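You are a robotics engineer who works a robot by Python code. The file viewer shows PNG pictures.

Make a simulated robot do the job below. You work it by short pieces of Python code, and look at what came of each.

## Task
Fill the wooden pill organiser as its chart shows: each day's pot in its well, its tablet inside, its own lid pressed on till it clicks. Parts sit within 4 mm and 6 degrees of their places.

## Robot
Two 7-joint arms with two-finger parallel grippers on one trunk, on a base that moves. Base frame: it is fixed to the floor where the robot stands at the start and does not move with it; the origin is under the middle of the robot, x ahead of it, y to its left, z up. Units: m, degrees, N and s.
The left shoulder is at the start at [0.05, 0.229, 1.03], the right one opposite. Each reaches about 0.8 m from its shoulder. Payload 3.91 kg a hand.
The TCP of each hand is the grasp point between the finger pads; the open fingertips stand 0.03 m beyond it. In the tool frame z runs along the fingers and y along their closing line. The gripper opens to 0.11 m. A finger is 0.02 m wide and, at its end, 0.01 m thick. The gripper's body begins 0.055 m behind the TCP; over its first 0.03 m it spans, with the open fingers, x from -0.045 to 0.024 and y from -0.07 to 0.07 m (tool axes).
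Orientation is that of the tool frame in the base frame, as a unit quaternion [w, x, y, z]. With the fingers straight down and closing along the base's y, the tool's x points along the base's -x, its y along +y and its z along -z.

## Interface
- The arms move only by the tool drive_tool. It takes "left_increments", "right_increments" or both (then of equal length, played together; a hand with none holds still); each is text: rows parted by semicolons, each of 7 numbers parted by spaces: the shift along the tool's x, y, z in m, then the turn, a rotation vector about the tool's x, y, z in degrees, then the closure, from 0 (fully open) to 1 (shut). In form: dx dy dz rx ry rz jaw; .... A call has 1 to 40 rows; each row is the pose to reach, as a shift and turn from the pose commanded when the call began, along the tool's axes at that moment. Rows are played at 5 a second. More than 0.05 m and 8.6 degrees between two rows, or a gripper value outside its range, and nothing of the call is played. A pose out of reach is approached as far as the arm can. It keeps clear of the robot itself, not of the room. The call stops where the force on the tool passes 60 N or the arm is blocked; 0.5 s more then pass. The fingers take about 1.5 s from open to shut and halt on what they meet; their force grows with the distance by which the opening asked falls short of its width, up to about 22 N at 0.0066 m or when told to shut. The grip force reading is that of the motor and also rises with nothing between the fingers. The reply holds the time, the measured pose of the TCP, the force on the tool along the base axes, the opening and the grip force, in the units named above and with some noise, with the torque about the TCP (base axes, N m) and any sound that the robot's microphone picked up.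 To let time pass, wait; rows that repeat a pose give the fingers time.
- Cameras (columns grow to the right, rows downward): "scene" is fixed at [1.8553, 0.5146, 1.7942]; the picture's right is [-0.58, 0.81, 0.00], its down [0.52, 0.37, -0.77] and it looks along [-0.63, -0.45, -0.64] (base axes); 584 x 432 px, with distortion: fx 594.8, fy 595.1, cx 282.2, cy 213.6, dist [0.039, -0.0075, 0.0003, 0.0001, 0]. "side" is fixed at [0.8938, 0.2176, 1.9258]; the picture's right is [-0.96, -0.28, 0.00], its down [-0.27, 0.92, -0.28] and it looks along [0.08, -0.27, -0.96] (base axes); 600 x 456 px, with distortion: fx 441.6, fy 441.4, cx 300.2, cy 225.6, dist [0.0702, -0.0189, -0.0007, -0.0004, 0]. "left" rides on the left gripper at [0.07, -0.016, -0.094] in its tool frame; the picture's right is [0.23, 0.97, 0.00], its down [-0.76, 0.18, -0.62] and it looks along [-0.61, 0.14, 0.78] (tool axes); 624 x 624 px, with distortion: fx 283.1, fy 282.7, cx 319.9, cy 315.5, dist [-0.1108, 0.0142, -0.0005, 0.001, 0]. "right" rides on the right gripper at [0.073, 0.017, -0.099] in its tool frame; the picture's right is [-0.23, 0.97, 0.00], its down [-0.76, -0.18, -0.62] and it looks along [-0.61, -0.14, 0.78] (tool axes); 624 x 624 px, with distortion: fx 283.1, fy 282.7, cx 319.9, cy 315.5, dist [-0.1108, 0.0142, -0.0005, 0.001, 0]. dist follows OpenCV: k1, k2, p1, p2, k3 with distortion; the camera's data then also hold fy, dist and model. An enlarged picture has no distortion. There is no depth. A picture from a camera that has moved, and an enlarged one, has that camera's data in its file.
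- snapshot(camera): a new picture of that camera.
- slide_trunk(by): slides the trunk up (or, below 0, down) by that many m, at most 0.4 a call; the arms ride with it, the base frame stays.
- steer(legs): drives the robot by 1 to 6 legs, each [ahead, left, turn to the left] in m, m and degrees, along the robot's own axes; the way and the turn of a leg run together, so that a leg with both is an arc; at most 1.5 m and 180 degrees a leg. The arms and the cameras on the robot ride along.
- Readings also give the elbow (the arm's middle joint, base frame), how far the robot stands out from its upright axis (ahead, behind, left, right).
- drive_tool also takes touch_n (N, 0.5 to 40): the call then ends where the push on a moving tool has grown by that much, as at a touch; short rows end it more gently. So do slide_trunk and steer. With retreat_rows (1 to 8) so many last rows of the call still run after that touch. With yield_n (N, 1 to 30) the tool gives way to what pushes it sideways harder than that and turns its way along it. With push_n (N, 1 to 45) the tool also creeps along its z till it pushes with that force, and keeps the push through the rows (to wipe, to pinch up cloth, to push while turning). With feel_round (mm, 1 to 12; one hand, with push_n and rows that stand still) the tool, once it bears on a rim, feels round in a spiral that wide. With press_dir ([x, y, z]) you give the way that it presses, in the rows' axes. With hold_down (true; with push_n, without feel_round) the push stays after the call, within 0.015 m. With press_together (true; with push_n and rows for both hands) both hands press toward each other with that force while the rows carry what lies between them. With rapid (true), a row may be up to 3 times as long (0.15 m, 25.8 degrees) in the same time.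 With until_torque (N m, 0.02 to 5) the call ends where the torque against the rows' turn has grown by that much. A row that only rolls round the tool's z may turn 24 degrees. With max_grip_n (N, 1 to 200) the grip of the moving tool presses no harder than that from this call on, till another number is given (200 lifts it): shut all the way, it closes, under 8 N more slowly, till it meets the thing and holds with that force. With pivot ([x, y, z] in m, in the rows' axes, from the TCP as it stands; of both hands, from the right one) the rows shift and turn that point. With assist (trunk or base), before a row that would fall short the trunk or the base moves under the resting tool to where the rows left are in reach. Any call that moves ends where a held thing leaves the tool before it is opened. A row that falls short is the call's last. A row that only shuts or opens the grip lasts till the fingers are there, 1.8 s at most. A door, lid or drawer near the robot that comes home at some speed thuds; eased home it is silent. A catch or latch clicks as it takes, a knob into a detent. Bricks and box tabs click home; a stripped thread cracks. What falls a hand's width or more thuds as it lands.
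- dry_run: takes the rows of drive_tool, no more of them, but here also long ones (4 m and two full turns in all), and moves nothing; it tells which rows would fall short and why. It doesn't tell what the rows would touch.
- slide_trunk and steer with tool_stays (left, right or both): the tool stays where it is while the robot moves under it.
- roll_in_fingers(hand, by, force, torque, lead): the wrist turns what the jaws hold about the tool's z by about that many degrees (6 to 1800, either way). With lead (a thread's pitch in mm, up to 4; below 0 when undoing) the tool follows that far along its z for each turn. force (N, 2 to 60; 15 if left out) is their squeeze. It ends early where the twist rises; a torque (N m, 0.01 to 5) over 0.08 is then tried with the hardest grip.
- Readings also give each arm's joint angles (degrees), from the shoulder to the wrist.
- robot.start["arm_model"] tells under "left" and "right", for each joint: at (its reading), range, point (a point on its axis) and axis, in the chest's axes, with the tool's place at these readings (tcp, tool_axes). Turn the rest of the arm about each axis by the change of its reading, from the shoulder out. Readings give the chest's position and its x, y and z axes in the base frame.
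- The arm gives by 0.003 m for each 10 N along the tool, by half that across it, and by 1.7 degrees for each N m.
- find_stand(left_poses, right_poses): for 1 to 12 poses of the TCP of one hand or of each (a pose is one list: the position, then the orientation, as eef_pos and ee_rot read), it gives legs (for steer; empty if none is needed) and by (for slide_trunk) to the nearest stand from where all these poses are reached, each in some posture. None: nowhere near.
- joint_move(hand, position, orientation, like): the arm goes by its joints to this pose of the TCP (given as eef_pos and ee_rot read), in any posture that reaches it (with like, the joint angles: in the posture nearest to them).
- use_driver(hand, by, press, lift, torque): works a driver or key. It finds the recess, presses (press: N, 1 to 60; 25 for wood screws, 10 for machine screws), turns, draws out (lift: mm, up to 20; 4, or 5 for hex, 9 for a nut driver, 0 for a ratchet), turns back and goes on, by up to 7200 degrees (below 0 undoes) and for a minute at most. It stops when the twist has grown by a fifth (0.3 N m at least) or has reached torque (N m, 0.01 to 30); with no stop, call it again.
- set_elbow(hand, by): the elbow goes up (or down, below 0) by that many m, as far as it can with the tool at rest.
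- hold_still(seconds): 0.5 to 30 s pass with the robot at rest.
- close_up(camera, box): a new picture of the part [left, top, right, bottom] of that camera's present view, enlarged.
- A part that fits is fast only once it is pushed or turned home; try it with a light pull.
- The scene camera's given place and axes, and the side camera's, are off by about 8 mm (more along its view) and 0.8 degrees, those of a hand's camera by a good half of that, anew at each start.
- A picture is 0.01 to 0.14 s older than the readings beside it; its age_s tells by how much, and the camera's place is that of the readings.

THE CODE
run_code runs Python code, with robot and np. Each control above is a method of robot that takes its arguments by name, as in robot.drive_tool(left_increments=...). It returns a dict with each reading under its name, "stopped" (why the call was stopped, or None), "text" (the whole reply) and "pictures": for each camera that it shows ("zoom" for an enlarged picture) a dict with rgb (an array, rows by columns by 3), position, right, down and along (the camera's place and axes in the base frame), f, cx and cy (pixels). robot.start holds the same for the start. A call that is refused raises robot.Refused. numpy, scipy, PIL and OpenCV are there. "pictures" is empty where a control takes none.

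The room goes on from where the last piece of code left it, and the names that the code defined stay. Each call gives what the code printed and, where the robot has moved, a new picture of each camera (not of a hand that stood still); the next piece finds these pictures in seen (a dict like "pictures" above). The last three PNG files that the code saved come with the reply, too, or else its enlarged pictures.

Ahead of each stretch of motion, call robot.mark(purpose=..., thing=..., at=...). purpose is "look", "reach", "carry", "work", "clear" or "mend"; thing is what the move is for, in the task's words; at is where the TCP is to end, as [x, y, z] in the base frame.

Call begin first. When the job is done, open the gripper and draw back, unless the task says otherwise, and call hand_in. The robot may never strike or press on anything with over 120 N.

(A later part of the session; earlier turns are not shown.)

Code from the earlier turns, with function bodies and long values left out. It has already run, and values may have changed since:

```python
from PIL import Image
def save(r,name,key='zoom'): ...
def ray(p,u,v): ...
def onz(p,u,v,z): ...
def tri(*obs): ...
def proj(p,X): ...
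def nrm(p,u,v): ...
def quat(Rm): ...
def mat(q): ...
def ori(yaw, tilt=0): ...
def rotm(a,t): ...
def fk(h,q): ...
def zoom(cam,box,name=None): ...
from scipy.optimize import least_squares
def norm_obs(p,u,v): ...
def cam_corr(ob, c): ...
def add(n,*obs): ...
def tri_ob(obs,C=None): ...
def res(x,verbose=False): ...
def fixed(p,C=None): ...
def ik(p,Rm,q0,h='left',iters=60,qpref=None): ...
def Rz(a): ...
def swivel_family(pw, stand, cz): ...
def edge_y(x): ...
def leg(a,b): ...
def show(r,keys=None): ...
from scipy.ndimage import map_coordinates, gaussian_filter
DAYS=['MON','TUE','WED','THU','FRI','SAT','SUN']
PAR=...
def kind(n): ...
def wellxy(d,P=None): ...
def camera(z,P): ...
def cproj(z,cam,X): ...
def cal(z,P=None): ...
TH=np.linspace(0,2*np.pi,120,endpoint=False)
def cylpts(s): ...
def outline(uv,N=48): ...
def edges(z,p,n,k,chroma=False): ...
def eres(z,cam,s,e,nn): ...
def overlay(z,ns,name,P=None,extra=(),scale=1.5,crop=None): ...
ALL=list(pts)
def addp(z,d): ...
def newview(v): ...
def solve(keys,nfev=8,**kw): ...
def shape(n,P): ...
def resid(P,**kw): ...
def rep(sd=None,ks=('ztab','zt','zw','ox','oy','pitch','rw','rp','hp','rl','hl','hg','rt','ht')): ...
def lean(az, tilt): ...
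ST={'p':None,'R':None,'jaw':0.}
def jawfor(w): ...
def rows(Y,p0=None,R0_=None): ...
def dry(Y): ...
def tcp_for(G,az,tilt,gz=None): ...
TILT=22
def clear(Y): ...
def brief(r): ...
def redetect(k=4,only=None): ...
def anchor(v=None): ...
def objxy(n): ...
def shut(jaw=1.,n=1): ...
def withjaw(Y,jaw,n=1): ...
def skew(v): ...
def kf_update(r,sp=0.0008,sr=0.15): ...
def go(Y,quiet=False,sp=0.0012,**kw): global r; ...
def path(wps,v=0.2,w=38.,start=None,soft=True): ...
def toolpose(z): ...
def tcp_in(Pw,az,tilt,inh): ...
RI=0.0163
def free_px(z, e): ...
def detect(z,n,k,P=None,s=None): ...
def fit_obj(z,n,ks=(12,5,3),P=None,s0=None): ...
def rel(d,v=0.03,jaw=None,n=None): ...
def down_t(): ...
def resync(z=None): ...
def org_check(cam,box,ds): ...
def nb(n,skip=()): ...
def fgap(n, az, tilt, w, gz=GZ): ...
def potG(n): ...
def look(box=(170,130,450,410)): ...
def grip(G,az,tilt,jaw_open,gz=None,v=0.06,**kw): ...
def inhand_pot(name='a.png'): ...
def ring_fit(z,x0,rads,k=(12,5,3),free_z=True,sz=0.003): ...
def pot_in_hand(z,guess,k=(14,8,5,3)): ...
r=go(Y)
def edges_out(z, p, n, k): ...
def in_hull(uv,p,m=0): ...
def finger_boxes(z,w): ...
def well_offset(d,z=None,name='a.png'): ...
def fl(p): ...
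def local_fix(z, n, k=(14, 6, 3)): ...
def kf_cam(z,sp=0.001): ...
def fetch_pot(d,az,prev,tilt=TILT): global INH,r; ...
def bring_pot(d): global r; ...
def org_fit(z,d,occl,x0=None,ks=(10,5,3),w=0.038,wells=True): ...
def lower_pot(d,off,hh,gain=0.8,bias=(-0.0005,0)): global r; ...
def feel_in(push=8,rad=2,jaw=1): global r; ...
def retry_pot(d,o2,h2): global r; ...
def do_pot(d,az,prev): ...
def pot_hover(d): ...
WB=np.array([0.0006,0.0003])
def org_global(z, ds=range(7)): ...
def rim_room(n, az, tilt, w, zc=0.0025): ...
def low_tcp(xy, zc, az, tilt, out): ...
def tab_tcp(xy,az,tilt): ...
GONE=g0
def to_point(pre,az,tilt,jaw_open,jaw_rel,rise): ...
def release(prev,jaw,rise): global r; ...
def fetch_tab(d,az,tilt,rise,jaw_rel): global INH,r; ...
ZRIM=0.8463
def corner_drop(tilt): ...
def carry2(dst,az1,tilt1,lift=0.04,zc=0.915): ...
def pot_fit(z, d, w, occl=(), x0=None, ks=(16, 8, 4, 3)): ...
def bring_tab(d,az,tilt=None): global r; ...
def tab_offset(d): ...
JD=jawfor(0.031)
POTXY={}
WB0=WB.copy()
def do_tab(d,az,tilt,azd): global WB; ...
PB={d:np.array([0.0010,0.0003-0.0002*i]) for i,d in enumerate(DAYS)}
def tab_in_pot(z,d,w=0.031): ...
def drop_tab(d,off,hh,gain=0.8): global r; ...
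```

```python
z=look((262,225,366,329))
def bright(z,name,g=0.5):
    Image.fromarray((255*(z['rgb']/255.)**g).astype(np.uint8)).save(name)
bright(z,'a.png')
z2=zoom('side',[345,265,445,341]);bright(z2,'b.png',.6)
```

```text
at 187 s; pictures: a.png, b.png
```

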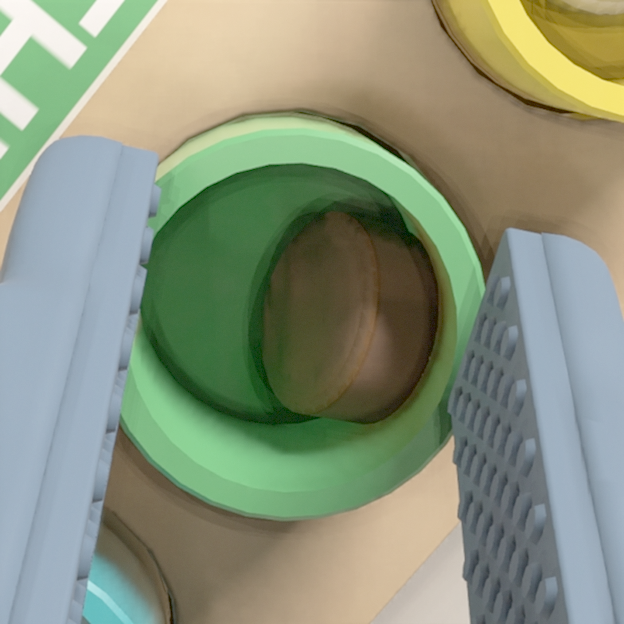

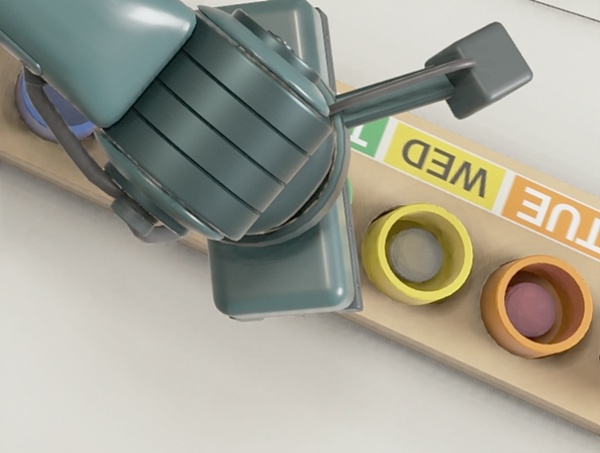

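```python
x,e2,n_=pot_fit(z,'THU',0.031);print('rim',x,e2,n_)
ZF=x[2]-PAR['hp']+0.003;cam=camera(z,PAR)
def disc(c,azl,al):
    u=np.array([np.cos(azl),np.sin(azl),0]);t=np.array([-u[1],u[0],0]);up=u*np.cos(al)+np.array([0,0,np.sin(al)]);n=-u*np.sin(al)+np.array([0,0,np.cos(al)])
    cz=PAR['rt']*np.sin(al)+PAR['ht']/2*abs(np.cos(al));C=np.r_[c,ZF+cz]
    ring=PAR['rt']*(np.outer(np.cos(TH),t)+np.outer(np.sin(TH),up))
    return C+ring+n*PAR['ht']/2,C+ring-n*PAR['ht']/2
top=np.array([(338,211),(372,250),(379,300),(362,365),(315,414),(275,385),(263,320),(285,245)],float);back=np.array([(400,226),(432,275),(438,320),(420,385),(370,423)],float)
def dist(uv,p):
    d=np.diff(np.vstack([uv,uv[:1]]),axis=0);t=np.clip(((p[:,None]-uv)*d).sum(-1)/(d*d).sum(-1),0,1);return np.linalg.norm(p[:,None]-uv-t[...,None]*d,axis=-1).min(1)
def f(y):
    a,b=disc(y[:2],y[2],y[3]);return np.r_[dist(cproj(z,cam,a),top),dist(cproj(z,cam,b),back)]
o=least_squares(f,np.r_[x[:2]+[-.002,.007],np.radians(110),np.radians(62)],x_scale=[1e-3,1e-3,.05,.05]);y=o.x
print('centre off',(y[:2]-x[:2])*1000,'lean az',np.degrees(y[2]),'tilt',np.degrees(y[3]),o.fun.round(1))
a,b=disc(y[:2],y[2],y[3]);u=np.array([np.cos(y[2]),np.sin(y[2])])
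for nme,P_ in(('face',a),('back',b)):
    for i in (P_[:,2].argmin(),P_[:,2].argmax()): print(nme,'y',round((P_[i,:2]-x[:2])@u*1000,1),'h',round((P_[i,2]-ZF)*1000,1))
print('max r',np.linalg.norm(np.vstack([a,b])[:,:2]-x[:2],axis=1).max())
tp,Rt=toolpose(z)
for uv in [(156,153),(122,146),(60,140),(30,175),(3,280),(507,229),(542,234),(600,250)]:
    o_,d_=ray(cal(z),*uv);o_=Rt.T@(o_-tp);d_=Rt.T@d_;print(uv,np.round((o_+d_*(0.0095-o_[0])/d_[0])*1000,1))
zf=look((230,220,400,390));
Image.fromarray(zf['rgb']).save('a.png')
```

```text
rim [0.7025 0.013  0.8459] 0.5031717887470109 94
centre off [-2.2135  6.7926] lean az 107.47580941048614 tilt 62.009945296909926 [2.  0.8 1.2 1.2 0.4 1.8 0.3 0.9 0.  3.5 0.1 1.6 1.8]
face y -1.5 h 3.8
face y 8.7 h 22.9
back y 5.6 h 0.0
back y 15.8 h 19.2
max r 0.016283615954899897
(156, 153) [  9.5 -16.2  30.7]
(122, 146) [  9.5 -19.3  30.6]
(60, 140) [  9.5 -24.6  29.2]
(30, 175) [  9.5 -26.2  21.6]
(3, 280) [  9.5 -25.6   3.9]
(507, 229) [ 9.5 16.7 30.6]
(542, 234) [ 9.5 20.1 31.2]
(600, 250) [ 9.5 25.7 30.5]
at 187 s; pictures: a.png
```

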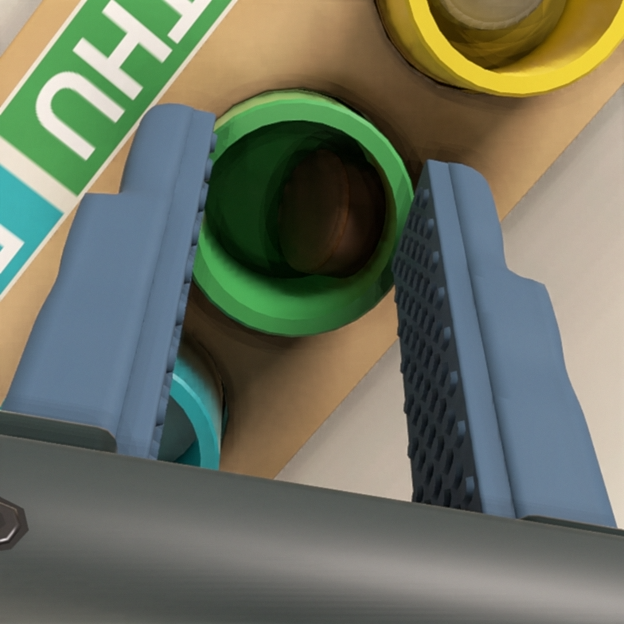

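```python
tp,Rt=toolpose(zf)
for uv in [(122,194),(83,195),(508,270),(545,285)]:
    o_,d_=ray(cal(zf),*uv);o_=Rt.T@(o_-tp);d_=Rt.T@d_;print(uv,np.round((o_+d_*(0.0095-o_[0])/d_[0])*1000,1))
PC=(x[:2]+wellxy('THU')+WB0+[0.001,-0.0003])/2;PZF=ZRIM-PAR['hp']+0.003
AZM=-162.5;WM=0.056;JM=jawfor(WM);U3=lean(AZM,0)[:,1];print(U3)
def fin(yp,h,dx=0.):
    # TCP for the inner finger's pad at yp from the pot's axis, its end h over the pot's floor
    return np.r_[PC,PZF+h+0.03]+U3*(yp+WM/2)+lean(AZM,0)[:,0]*dx
Y=path([(ST['p']+[-0.002,0.008,0.008],-161,12,jawfor(.045),.05),(fin(0.004,0.035),AZM,0,JM,.05)],w=25)
print(len(Y),dry(np.vstack([Y,np.r_[fin(0,.0045),AZM,0,JM]])))
robot.mark(purpose='mend',thing="Thursday's tablet, leaning in its pot",at=fl(fin(0.004,0.0045)))
r=go(Y)
def fin_look(name='a.png',show=True):
    z=look((205,200,335,330));kf_cam(z);tp,Rt=toolpose(z)
    x,e2,n_=pot_fit(z,'THU',WM,x0=np.r_[PC,ZRIM])
    tip=tp+Rt@[0,-WM/2,0.03];d=tip-x
    print('pad y',round(d@U3*1000,1),'dx',round(d@lean(AZM,0)[:,0]*1000,1),'h',round((d[2]+PAR['hp']-.003)*1000,1),'res',round(e2,2),n_,'pot-PC',np.round((x-np.r_[PC,ZRIM])*1000,1))
    im=overlay(z,[],None,extra=[(x[0],x[1],RI,x[2],x[2])],scale=1.3);Image.fromarray((255*(im/255.)**.55).astype(np.uint8)).save(name)
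    return z,x,np.array([d@U3,d@lean(AZM,0)[:,0],d[2]+PAR['hp']-.003])
z,x,fs=fin_look()
```

```text
(122, 194) [  9.5 -25.5   3.3]
(83, 195) [  9.5 -29.9   1.2]
(508, 270) [ 9.5 25.7  3.7]
(545, 285) [ 9.5 30.6  1.9]
[-0.3007  0.9537  0.    ]
7 every row is in reach
t=188.3 stop=None pos=[0.6922, 0.0438, 0.8822] err_mm=[-0.5  0.2  0.2] err_deg=[-0.02  0.11 -0.01] F=[-0.1, -0.1, -1.3] T=[-0.03, 0.02, 0.0] w=0.0556 gf=0.0
   q=[96.9, 30.4, -108.6, 88.6, -83.5, 74.9, 33.8] elbow=[0.9794, -0.0222, 1.1466] chest=[0.9888, 0.4734, 1.1203] left joints allow a turn about the tool's z of: [200.0, -140.0]
pad y 2.9 dx 0.3 h 34.9 res 0.6 132 pot-PC [ 0.1  1.5 -0. ]
at 188 s; pictures: scene, left, side, a.png
```

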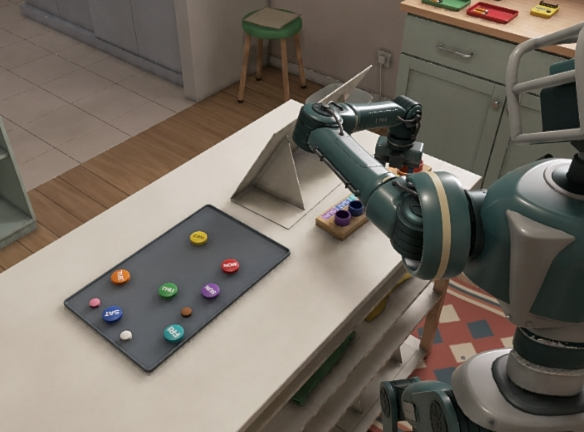

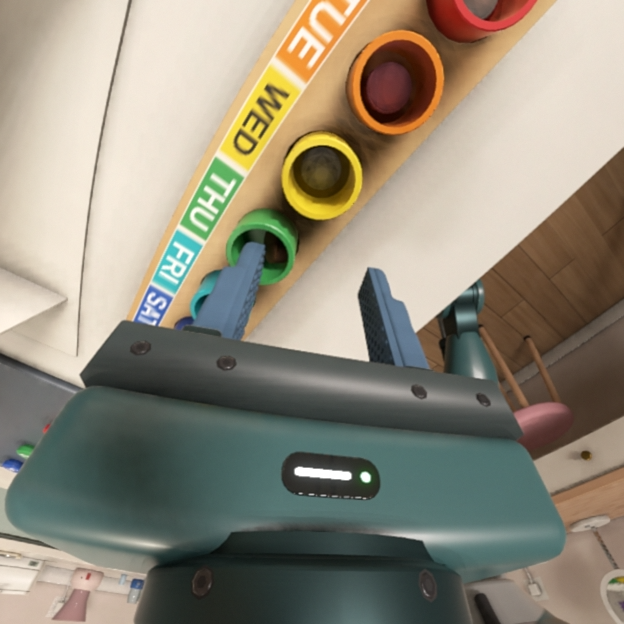

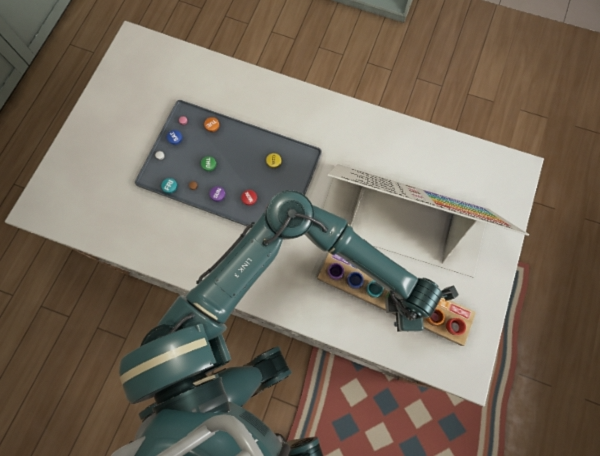

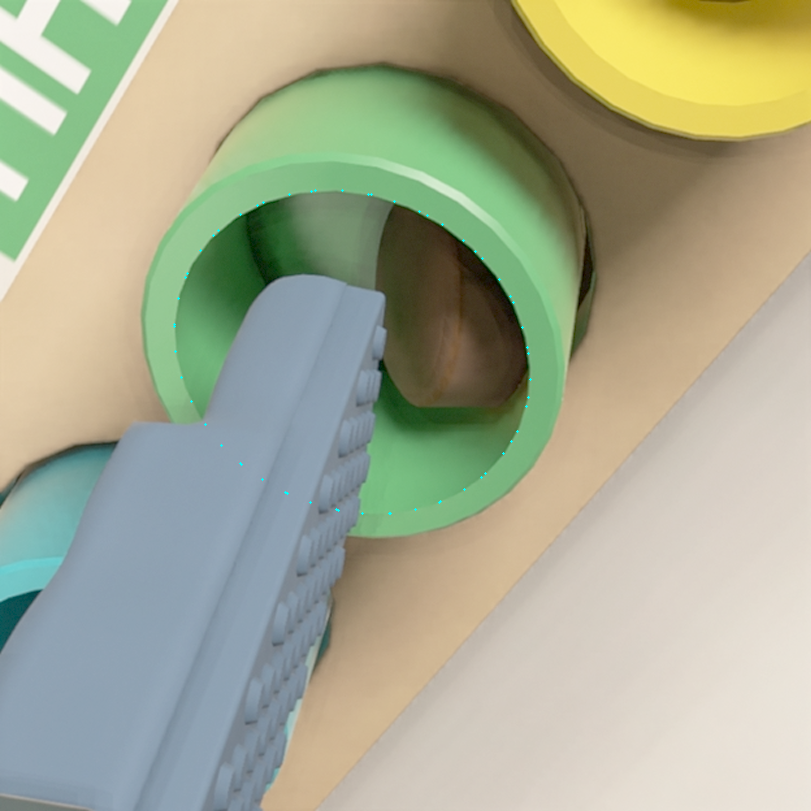

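```python
X3=lean(AZM,0)[:,0]
def fmove(fs,pts_,**kw):
    # pts_: (pad y, h) in mm relative to the pot, from the measured state fs
    p0=ST['p'].copy()
    Y=np.array([np.r_[p0+U3*(a/1000-fs[0])-X3*fs[1]*.7+[0,0,b/1000-fs[2]],AZM,0,JM] for a,b in pts_])
    return go(Y,**kw)
r=fmove(fs,[(2.2,31),(1.2,26),(0.2,21),(-0.7,16),(-1.3,11.5),(-1.6,8),(-1.6,5.5),(-1.6,5)],touch_n=3.)
z,x,fs=fin_look()
```

```text
t=190.2 stop=None pos=[0.6945, 0.0396, 0.8509] err_mm=[ 0.2  0.2 -1.3] err_deg=[-0.05  0.34 -0.14] F=[-0.6, 0.3, 0.1] T=[0.0, -0.01, 0.01] w=0.0556 gf=0.1
   q=[93.8, 30.2, -109.8, 87.3, -85.8, 72.1, 33.4] elbow=[0.9748, -0.0178, 1.1338] chest=[0.9889, 0.4734, 1.1203] left joints allow a turn about the tool's z of: [200.0, -140.0]
pad y -1.7 dx 0.4 h 4.7 res 0.48 84 pot-PC [ 0.7 -0.2  1.7]
at 190 s; pictures: scene, left, side, a.png
```

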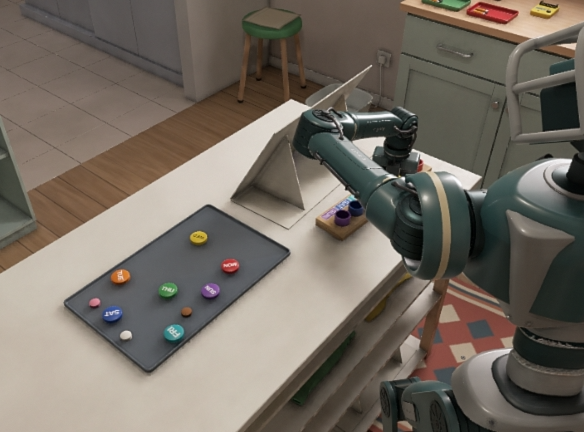

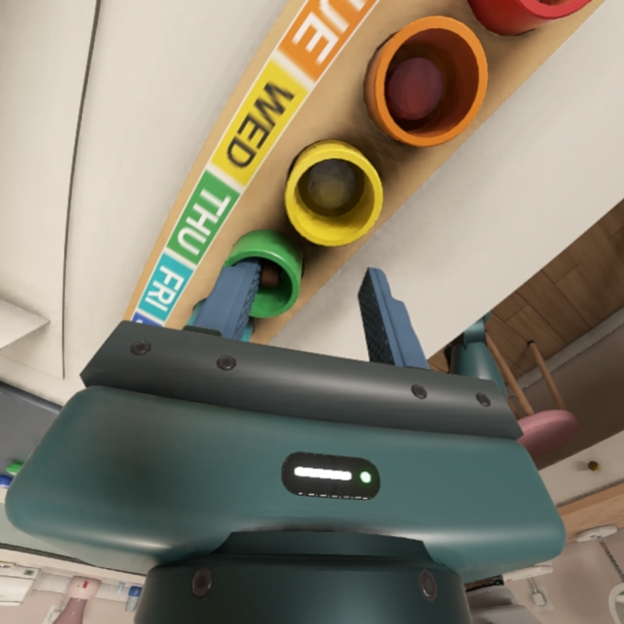

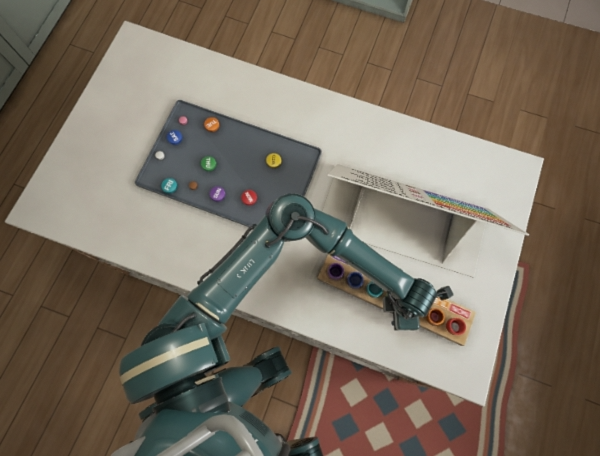

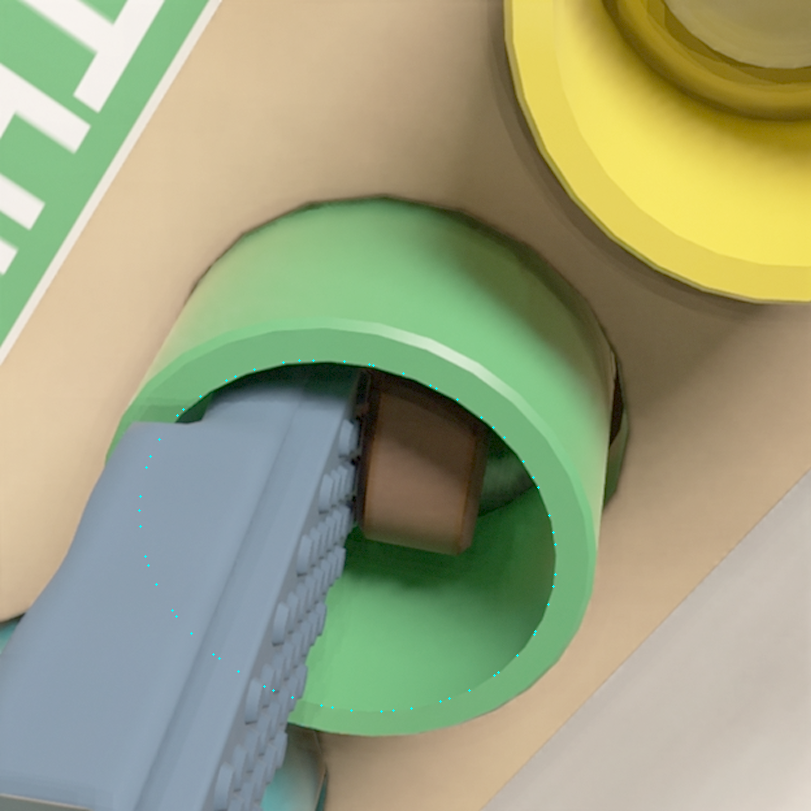

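```python
r=fmove(fs,[(-0.5,4.7),(1,4.7),(2.4,4.7),(3.4,4.7),(4.2,4.7),(4.9,4.7),(5.5,4.7)],touch_n=2.5)
z,x,fs=fin_look()
```

```text
t=191.8 stop=None pos=[0.6935, 0.0438, 0.8534] err_mm=[ 1.1 -2.4  1.1] err_deg=[-0.03  0.23 -0.01] F=[0.0, -0.4, -0.1] T=[0.01, -0.05, 0.0] w=0.056 gf=0.3
   q=[93.9, 29.6, -109.7, 87.8, -85.9, 72.2, 34.5] elbow=[0.9705, -0.0171, 1.1317] chest=[0.9889, 0.4733, 1.1203] left joints allow a turn about the tool's z of: [200.0, -140.0]
pad y 2.9 dx -0.5 h 5.6 res 0.43 92 pot-PC [-0.2  1.7  1. ]
at 192 s; pictures: scene, left, side, a.png
```

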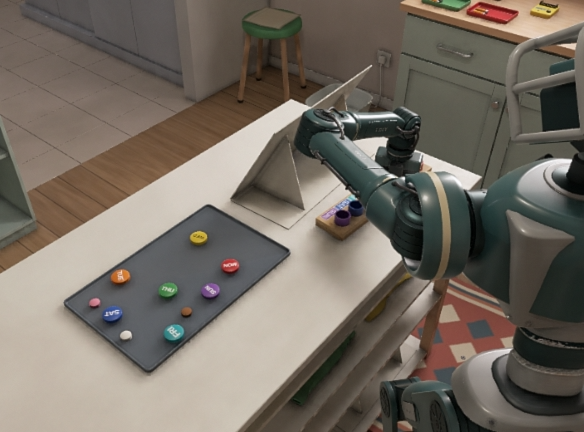

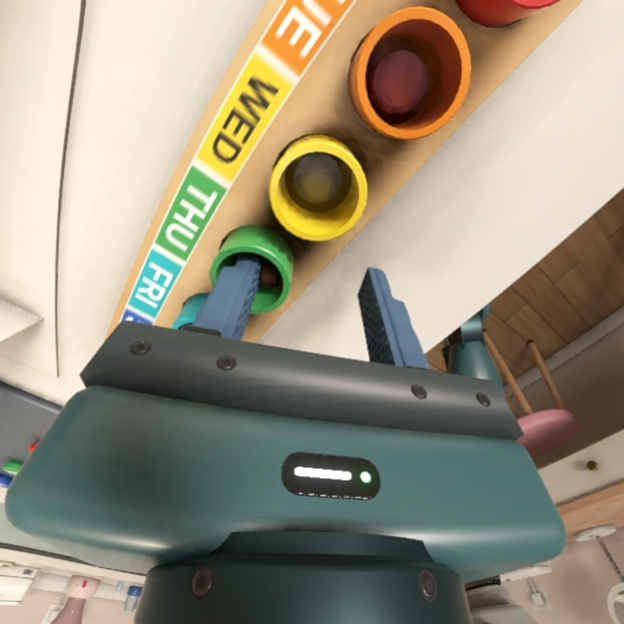

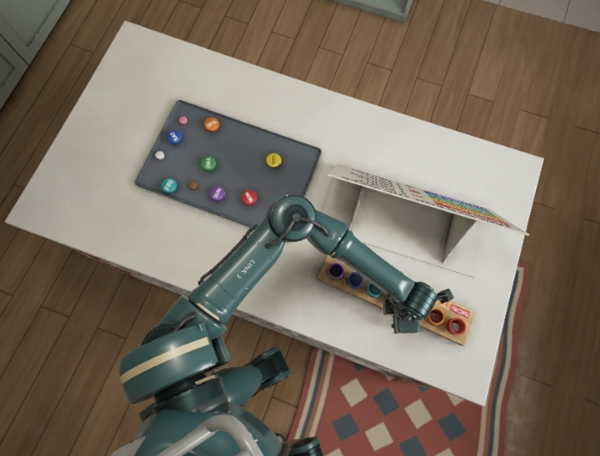

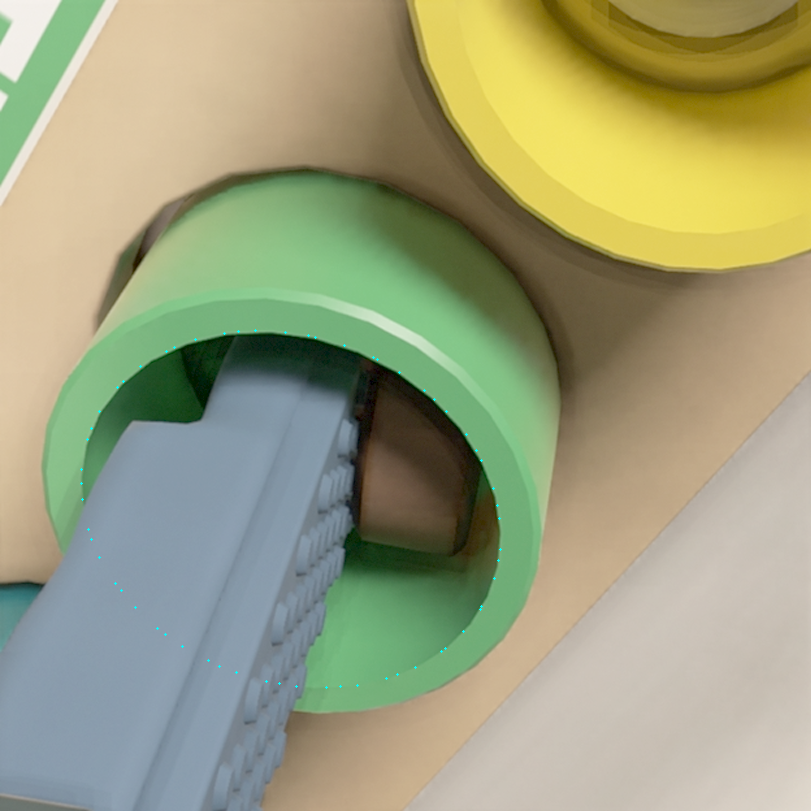

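```python
fs2=fs.copy();fs2[0]+=0.001   # the hand lags its aim by about this much
r=fmove(fs2,[(1.5,5.5),(0.8,8),(0.8,13),(1,19),(2,24),(5,25),(8.5,25),(10.3,24.5),(10.3,24)],touch_n=3.)
z,x,fs=fin_look()
```

```text
t=194.0 stop=None pos=[0.6891, 0.0526, 0.8709] err_mm=[-1.3  0.8 -0.1] err_deg=[ 0.17 -0.32 -0.01] F=[1.0, -0.5, 0.0] T=[-0.04, -0.01, -0.01] w=0.0558 gf=0.2
   q=[97.5, 28.8, -110.5, 88.6, -82.5, 73.5, 35.0] elbow=[0.9692, -0.0152, 1.1418] chest=[0.9909, 0.4732, 1.1146] left joints allow a turn about the tool's z of: [200.0, -150.0]
pad y 10.9 dx -0.3 h 23.6 res 0.58 125 pot-PC [-1.2  2.6  1.2]
at 194 s; pictures: scene, left, side, a.png
```

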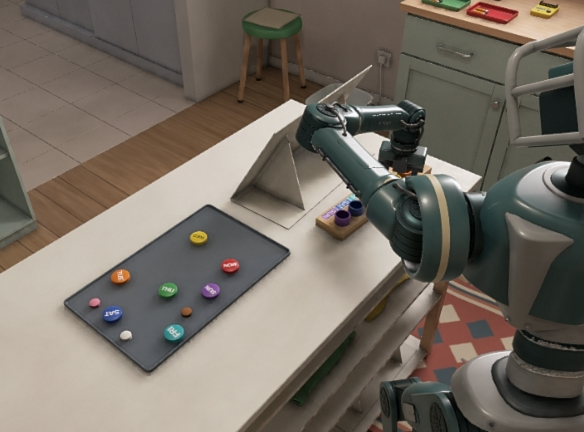

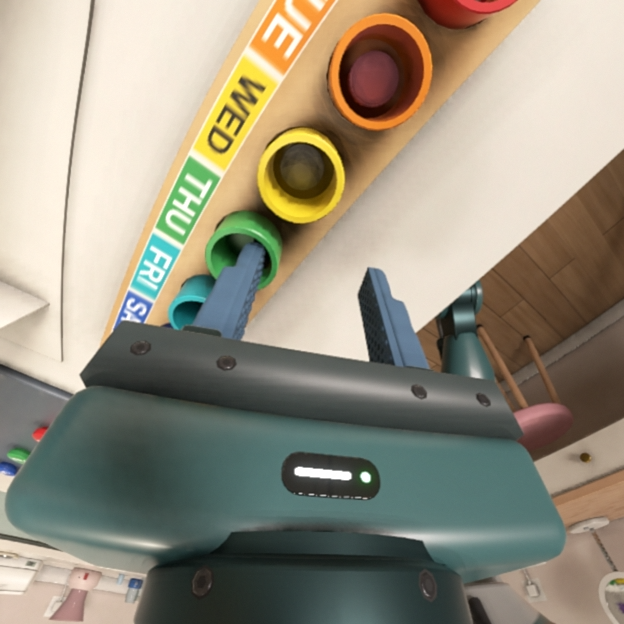

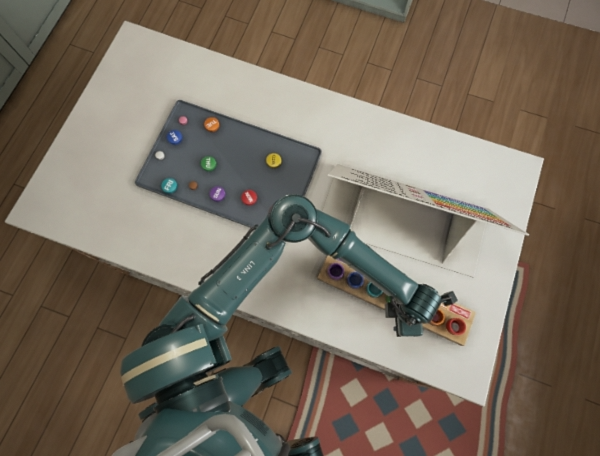

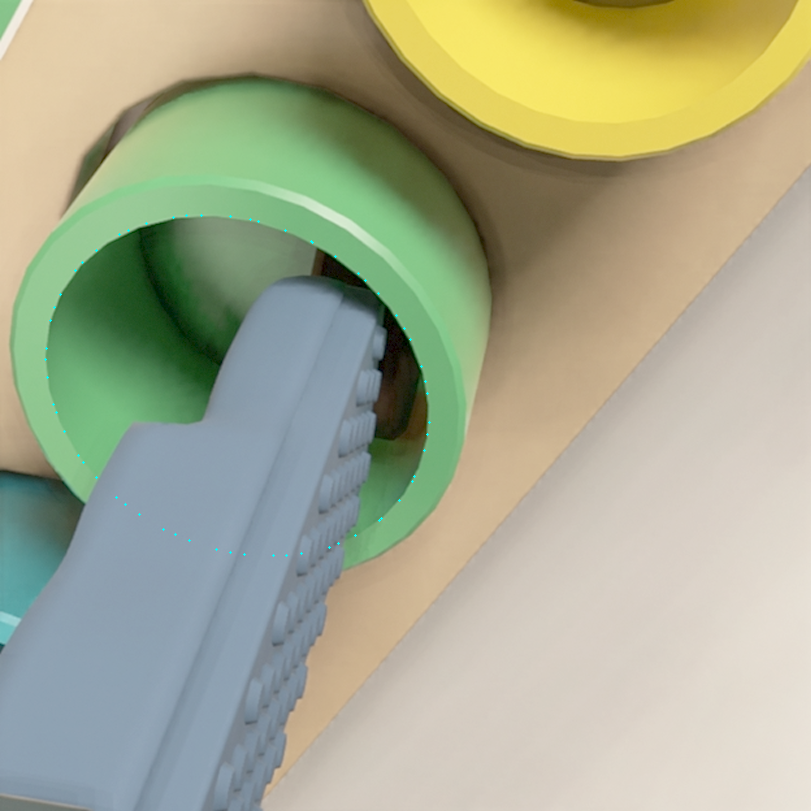

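```python
def raw(rows_,**kw):
    global r
    r=robot.drive_tool(left_increments='; '.join(' '.join(f'{v:.5f}' for v in row) for row in rows_),**kw);brief(r);return r
r=raw([[0,-d/1000,0,0,0,0,JM] for d in (0,0,0,1.5,3.5,5.5,7.5,9.5,11,12)],push_n=2.5)
ST['R']=mat(r['left_ee_rot']);resync()
z,x,fs=fin_look('b.png')
r=go(rel([0,0,0.005],n=2))
z,x,fs=fin_look()
```

```text
t=196.3 stop=None pos=[0.6937, 0.0409, 0.8705] err_mm=[  3.5 -11.1  -0.6] err_deg=[ 0.01 -0.19 -0.25] F=[-0.3, -0.1, 1.5] T=[-0.08, 0.02, -0.04] w=0.0559 gf=0.5
   q=[97.3, 29.9, -110.6, 87.9, -82.6, 73.6, 33.3] elbow=[0.9738, -0.0171, 1.1416] chest=[0.991, 0.4732, 1.1146] left joints allow a turn about the tool's z of: [200.0, -140.0]
pad y 1.3 dx -0.3 h 23.0 res 0.63 122 pot-PC [0.1 0.6 1.1]
t=197.1 stop=None pos=[0.6939, 0.04, 0.8757] err_mm=[ 0.1 -1.3 -0.1] err_deg=[-0.37  0.17  0.45] F=[0.8, 0.2, -0.7] T=[0.02, -0.01, -0.01] w=0.0558 gf=0.0
   q=[97.9, 30.2, -110.5, 88.6, -82.8, 73.7, 34.1] elbow=[0.9767, -0.0214, 1.1468] chest=[0.9909, 0.4732, 1.1146] left joints allow a turn about the tool's z of: [200.0, -140.0]
pad y 0.5 dx -0.1 h 27.1 res 0.61 129 pot-PC [-0.8  0.3  0.9]
at 197 s; pictures: scene, left, side, b.png, a.png
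```

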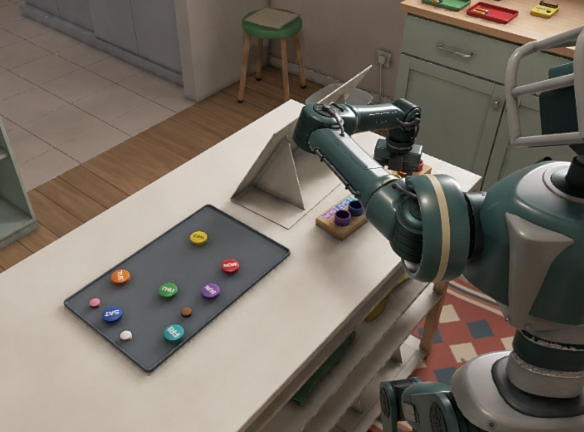

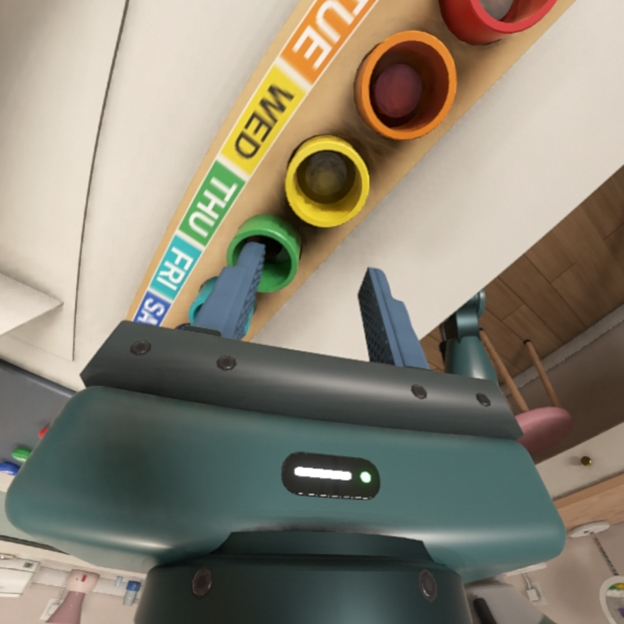

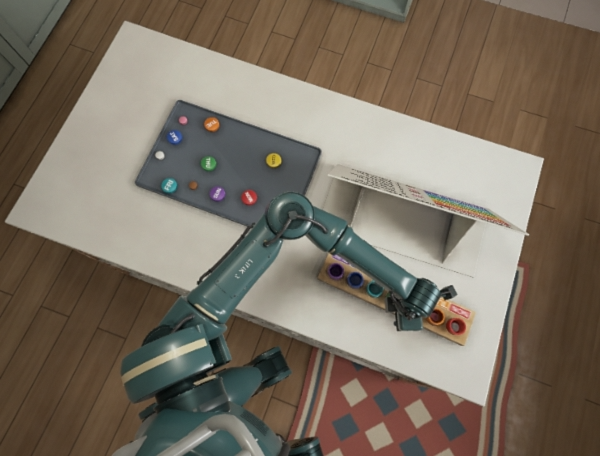

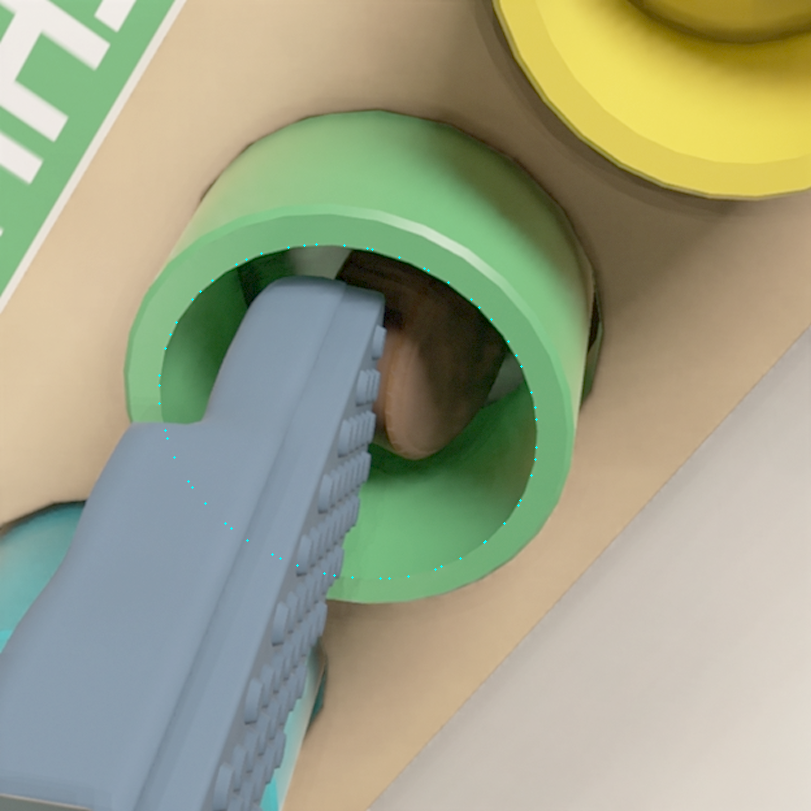

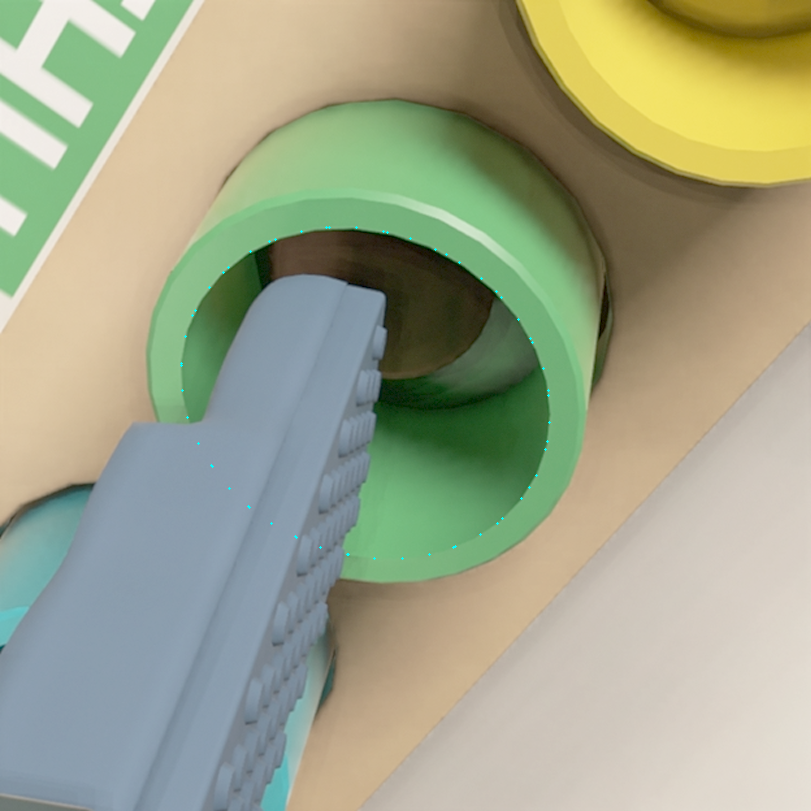

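```python
def tab_from(z,x,ps,sc=1.3):
    zt=x[2]-PAR['hp']+0.003+PAR['ht']-0.0005
    Pp=np.array([onz(cal(z),u/sc,v/sc,zt)[:2] for u,v in ps])
    o=least_squares(lambda c:np.linalg.norm(Pp-c,axis=1)-PAR['rt'],Pp.mean(0)+[-.003,0],x_scale=1e-3);d=o.x-x[:2]
    print('tablet y',round(d@U3[:2]*1000,1),'x',round(d@X3[:2]*1000,1),'res',np.round(o.fun*1000,1));return o.x,zt
q,zt=tab_from(z,x,[(495,297),(483,330),(462,356),(440,370),(395,380),(272,250),(272,275)])
im=overlay(z,[],None,extra=[(q[0],q[1],PAR['rt'],zt,zt),(x[0],x[1],RI,zt-.0075,zt-.0075)],scale=1.3);Image.fromarray((255*(im/255.)**.45).astype(np.uint8)).save('a.png')
```

```text
tablet y -2.1 x 1.8 res [ 0.2 -0.  -0.  -0.   0.1  0.   0. ]
at 197 s; pictures: a.png
```

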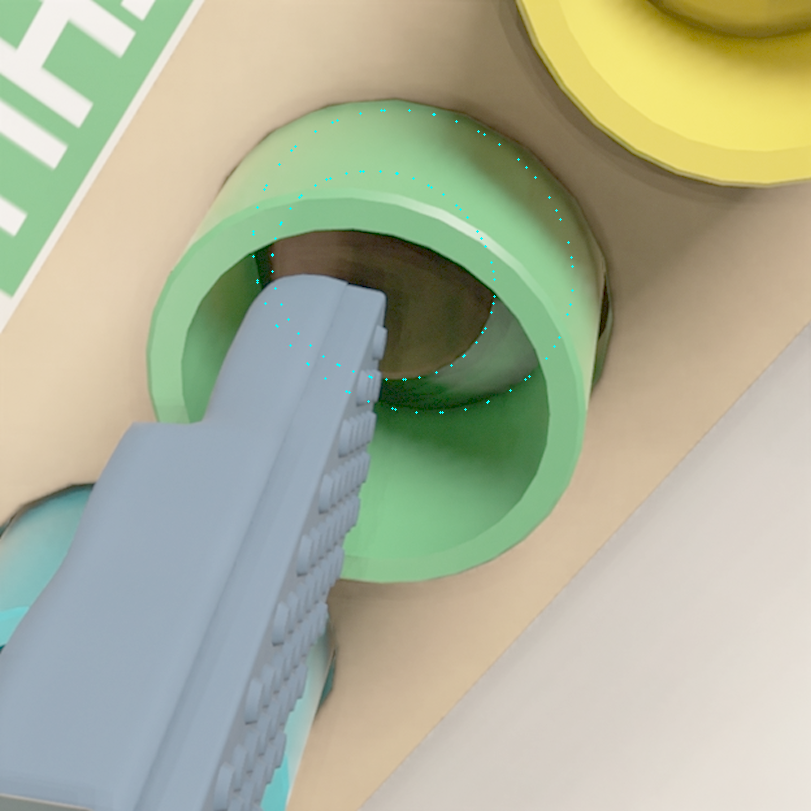

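```python
fsx=fs.copy();fsx[1]-=0.001
r=fmove(fsx,[(1.3,23),(2.2,18),(2.8,13.5),(3,10.5),(3,9.5)],touch_n=3.)
z,x,fs=fin_look('b.png')
r=raw([[-a*0.55/1000,a/1000,0,0,0,0,JM] for a in (0,0,0,0.8,1.7,2.6,3.1)],push_n=2.)
ST['R']=mat(r['left_ee_rot']);resync()
z,x,fs=fin_look('b.png')
r=go(rel([0,0,0.029],v=0.05))
z,x,fs=fin_look()
```

```text
t=199.0 stop=stopped in row 5 (left hand): the force on the tool changed by as much as was asked; the commanded pose now lies on the row's line, as far along as the tool got pos=[0.6898, 0.0424, 0.8576] err_mm=[-2.3 -0.6 -0.3] err_deg=[ 0.03 -0.23 -0.12] F=[-0.3, 0.6, 0.9] T=[-0.01, -0.03, 0.01] w=0.0558 gf=0.1
   q=[95.9, 29.1, -110.9, 86.9, -83.6, 72.6, 33.4] elbow=[0.9699, -0.0168, 1.1372] chest=[0.9909, 0.4732, 1.1145] left joints allow a turn about the tool's z of: [200.0, -140.0] stopped in row 5 (left hand): the force on the tool changed by as much as was asked; the commanded pose now lies on the row's line, as far along as the tool got
pad y 2.8 dx 1.8 h 10.5 res 0.44 89 pot-PC [-0.5  0.1  1.7]
t=200.7 stop=None pos=[0.6906, 0.0461, 0.8587] err_mm=[0.4 3.8 0.5] err_deg=[ 0.21  0.2  -0.  ] F=[-0.8, -0.3, 1.8] T=[-0.08, -0.03, -0.04] w=0.056 gf=0.0
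   q=[95.9, 29.2, -110.8, 87.7, -83.8, 72.2, 34.0] elbow=[0.9707, -0.0173, 1.1384] chest=[0.991, 0.4733, 1.1146] left joints allow a turn about the tool's z of: [200.0, -140.0]
pad y 5.3 dx 0.8 h 10.6 res 0.54 103 pot-PC [-0.6  0.5  0.9]
t=202.2 stop=None pos=[0.6908, 0.0457, 0.8854] err_mm=[-0.   0.1 -2.2] err_deg=[ 0.32  0.17 -0.01] F=[1.3, -0.2, -0.1] T=[0.02, 0.04, -0.01] w=0.0558 gf=0.0
   q=[98.4, 29.8, -109.2, 88.4, -81.8, 75.2, 33.8] elbow=[0.9779, -0.0197, 1.1477] chest=[0.9909, 0.4732, 1.1146] left joints allow a turn about the tool's z of: [200.0, -140.0]
pad y 6.8 dx 1.5 h 38.7 res 0.57 130 pot-PC [-0.7 -0.4  0.3]
at 202 s; pictures: scene, left, side, b.png, a.png
```

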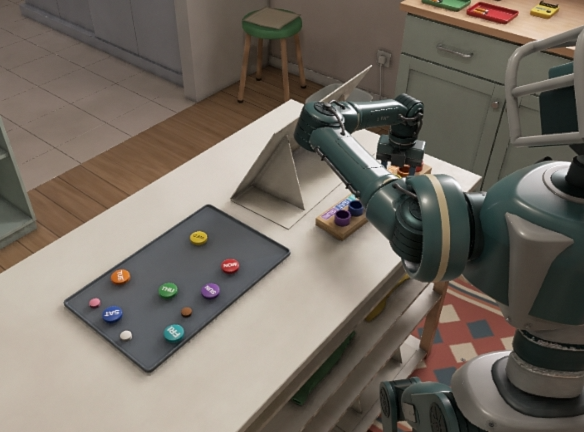

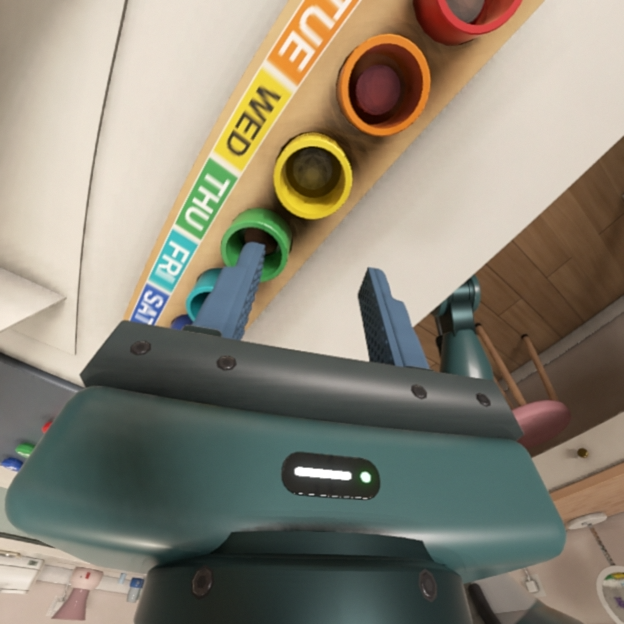

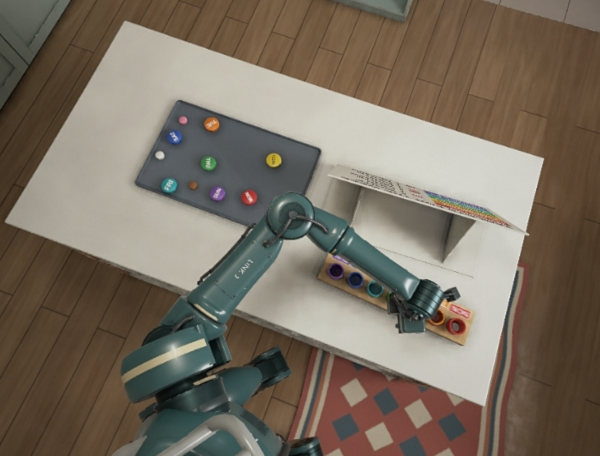

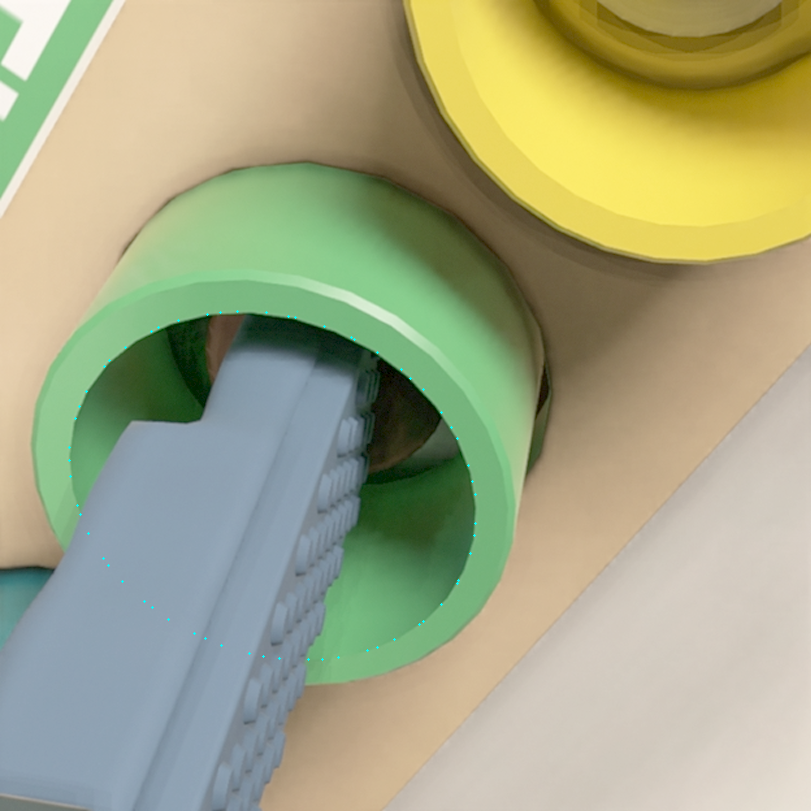

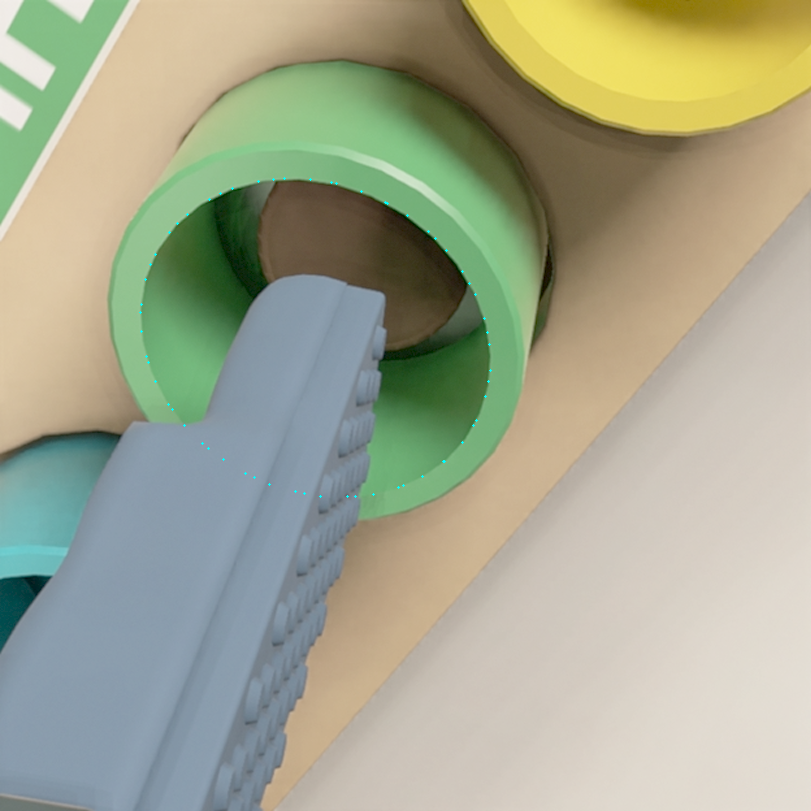

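```python
q,zt=tab_from(z,x,[(275,185),(259,235),(268,280),(395,350),(440,328),(467,290)])
def tab_tcp(xy,az,tilt): return low_tcp(xy,PAR['zt']+0.0014,az,tilt,0.003 if tilt>15 else 0.005)
def drop_tab(d,off,hh,gain=0.7):
    global r
    p0=ST['p'].copy();e=np.r_[off*gain,-(min(hh,(hh+.0055)/2)-0.002)]
    Y=np.array([np.r_[p0+e*[a,a,b],ST['az'],ST['tilt'],j] for a,b,j in((.7,.4,1),(1,.85,1),(1,1,1),(1,1,1),(1,1,1),(1,1,JD))])
    r=go(Y,sp=0.0009)
    z=look((245,205,385,345));kf_cam(z);tab_in_pot(z,d)
JD=jawfor(0.034)
fetch_tab('FRI',-98,25,0.015,JM)
WB=WB0+PB['FRI']
off,hh=bring_tab('FRI',-165)
```

```text
tablet y 1.1 x 0.1 res [ 0.2  0.   0.   0.1 -0.   0.2]
25 0.044 every row is in reach (0.0269, 'SAT') 0.0083
t=207.4 stop=None pos=[1.3848, -0.2988, 0.8675] err_mm=[3.6 1.8 2.1] err_deg=[ 0.02 -0.04 -0.05] F=[-0.5, 0.2, -1.1] T=[0.0, -0.03, -0.04] w=0.0345 gf=0.0
   q=[123.9, 108.8, -117.3, 49.0, -94.2, 62.9, -16.8] elbow=[1.3379, 0.0776, 1.0614] chest=[0.9901, 0.4728, 1.1132] left joints allow a turn about the tool's z of: [150.0, -190.0]
pink1 seen-model [ 0.1 -1. ] res 0.25 48 cam-track [1.9 1.  0.4]
t=209.9 stop=None pos=[1.3823, -0.3001, 0.8376] err_mm=[1.1 1.  0.2] err_deg=[-0.07 -0.11 -0.03] F=[-0.6, -0.1, -0.5] T=[0.0, 0.04, 0.0] w=0.0213 gf=8.1
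   q=[127.4, 107.8, -127.4, 46.1, -89.3, 57.6, -18.3] elbow=[1.3336, 0.071, 1.0534] chest=[0.9901, 0.4728, 1.1132] left joints allow a turn about the tool's z of: [150.0, -190.0]
in hand [-0.0036  0.0005  0.0256] 1.220822664226887 moved [-0.  -0.2]
27 0.068 every row is in reach
t=215.7 stop=None pos=[0.7604, 0.0059, 0.8808] err_mm=[-0.8 -1.1 -2.4] err_deg=[-0.07  0.17  0.2 ] F=[-0.4, 0.4, 0.2] T=[-0.01, 0.0, -0.02] w=0.0212 gf=8.0
   q=[105.5, 55.2, -120.8, 116.0, -107.7, 50.0, 42.6] elbow=[1.1131, -0.0424, 1.1534] chest=[0.991, 0.473, 1.1144] left joints allow a turn about the tool's z of: [220.0, -130.0]
slip [-0.   0.1  0. ] offset [0.3 1.6] corner over rim 3.1 res 1.02 0.58 60 pot-model [-0.4 -1.   0.8] cam-track [-0.3 -1.9 -1. ]
at 216 s; pictures: scene, left, side, c.png, b.png, a.png
```

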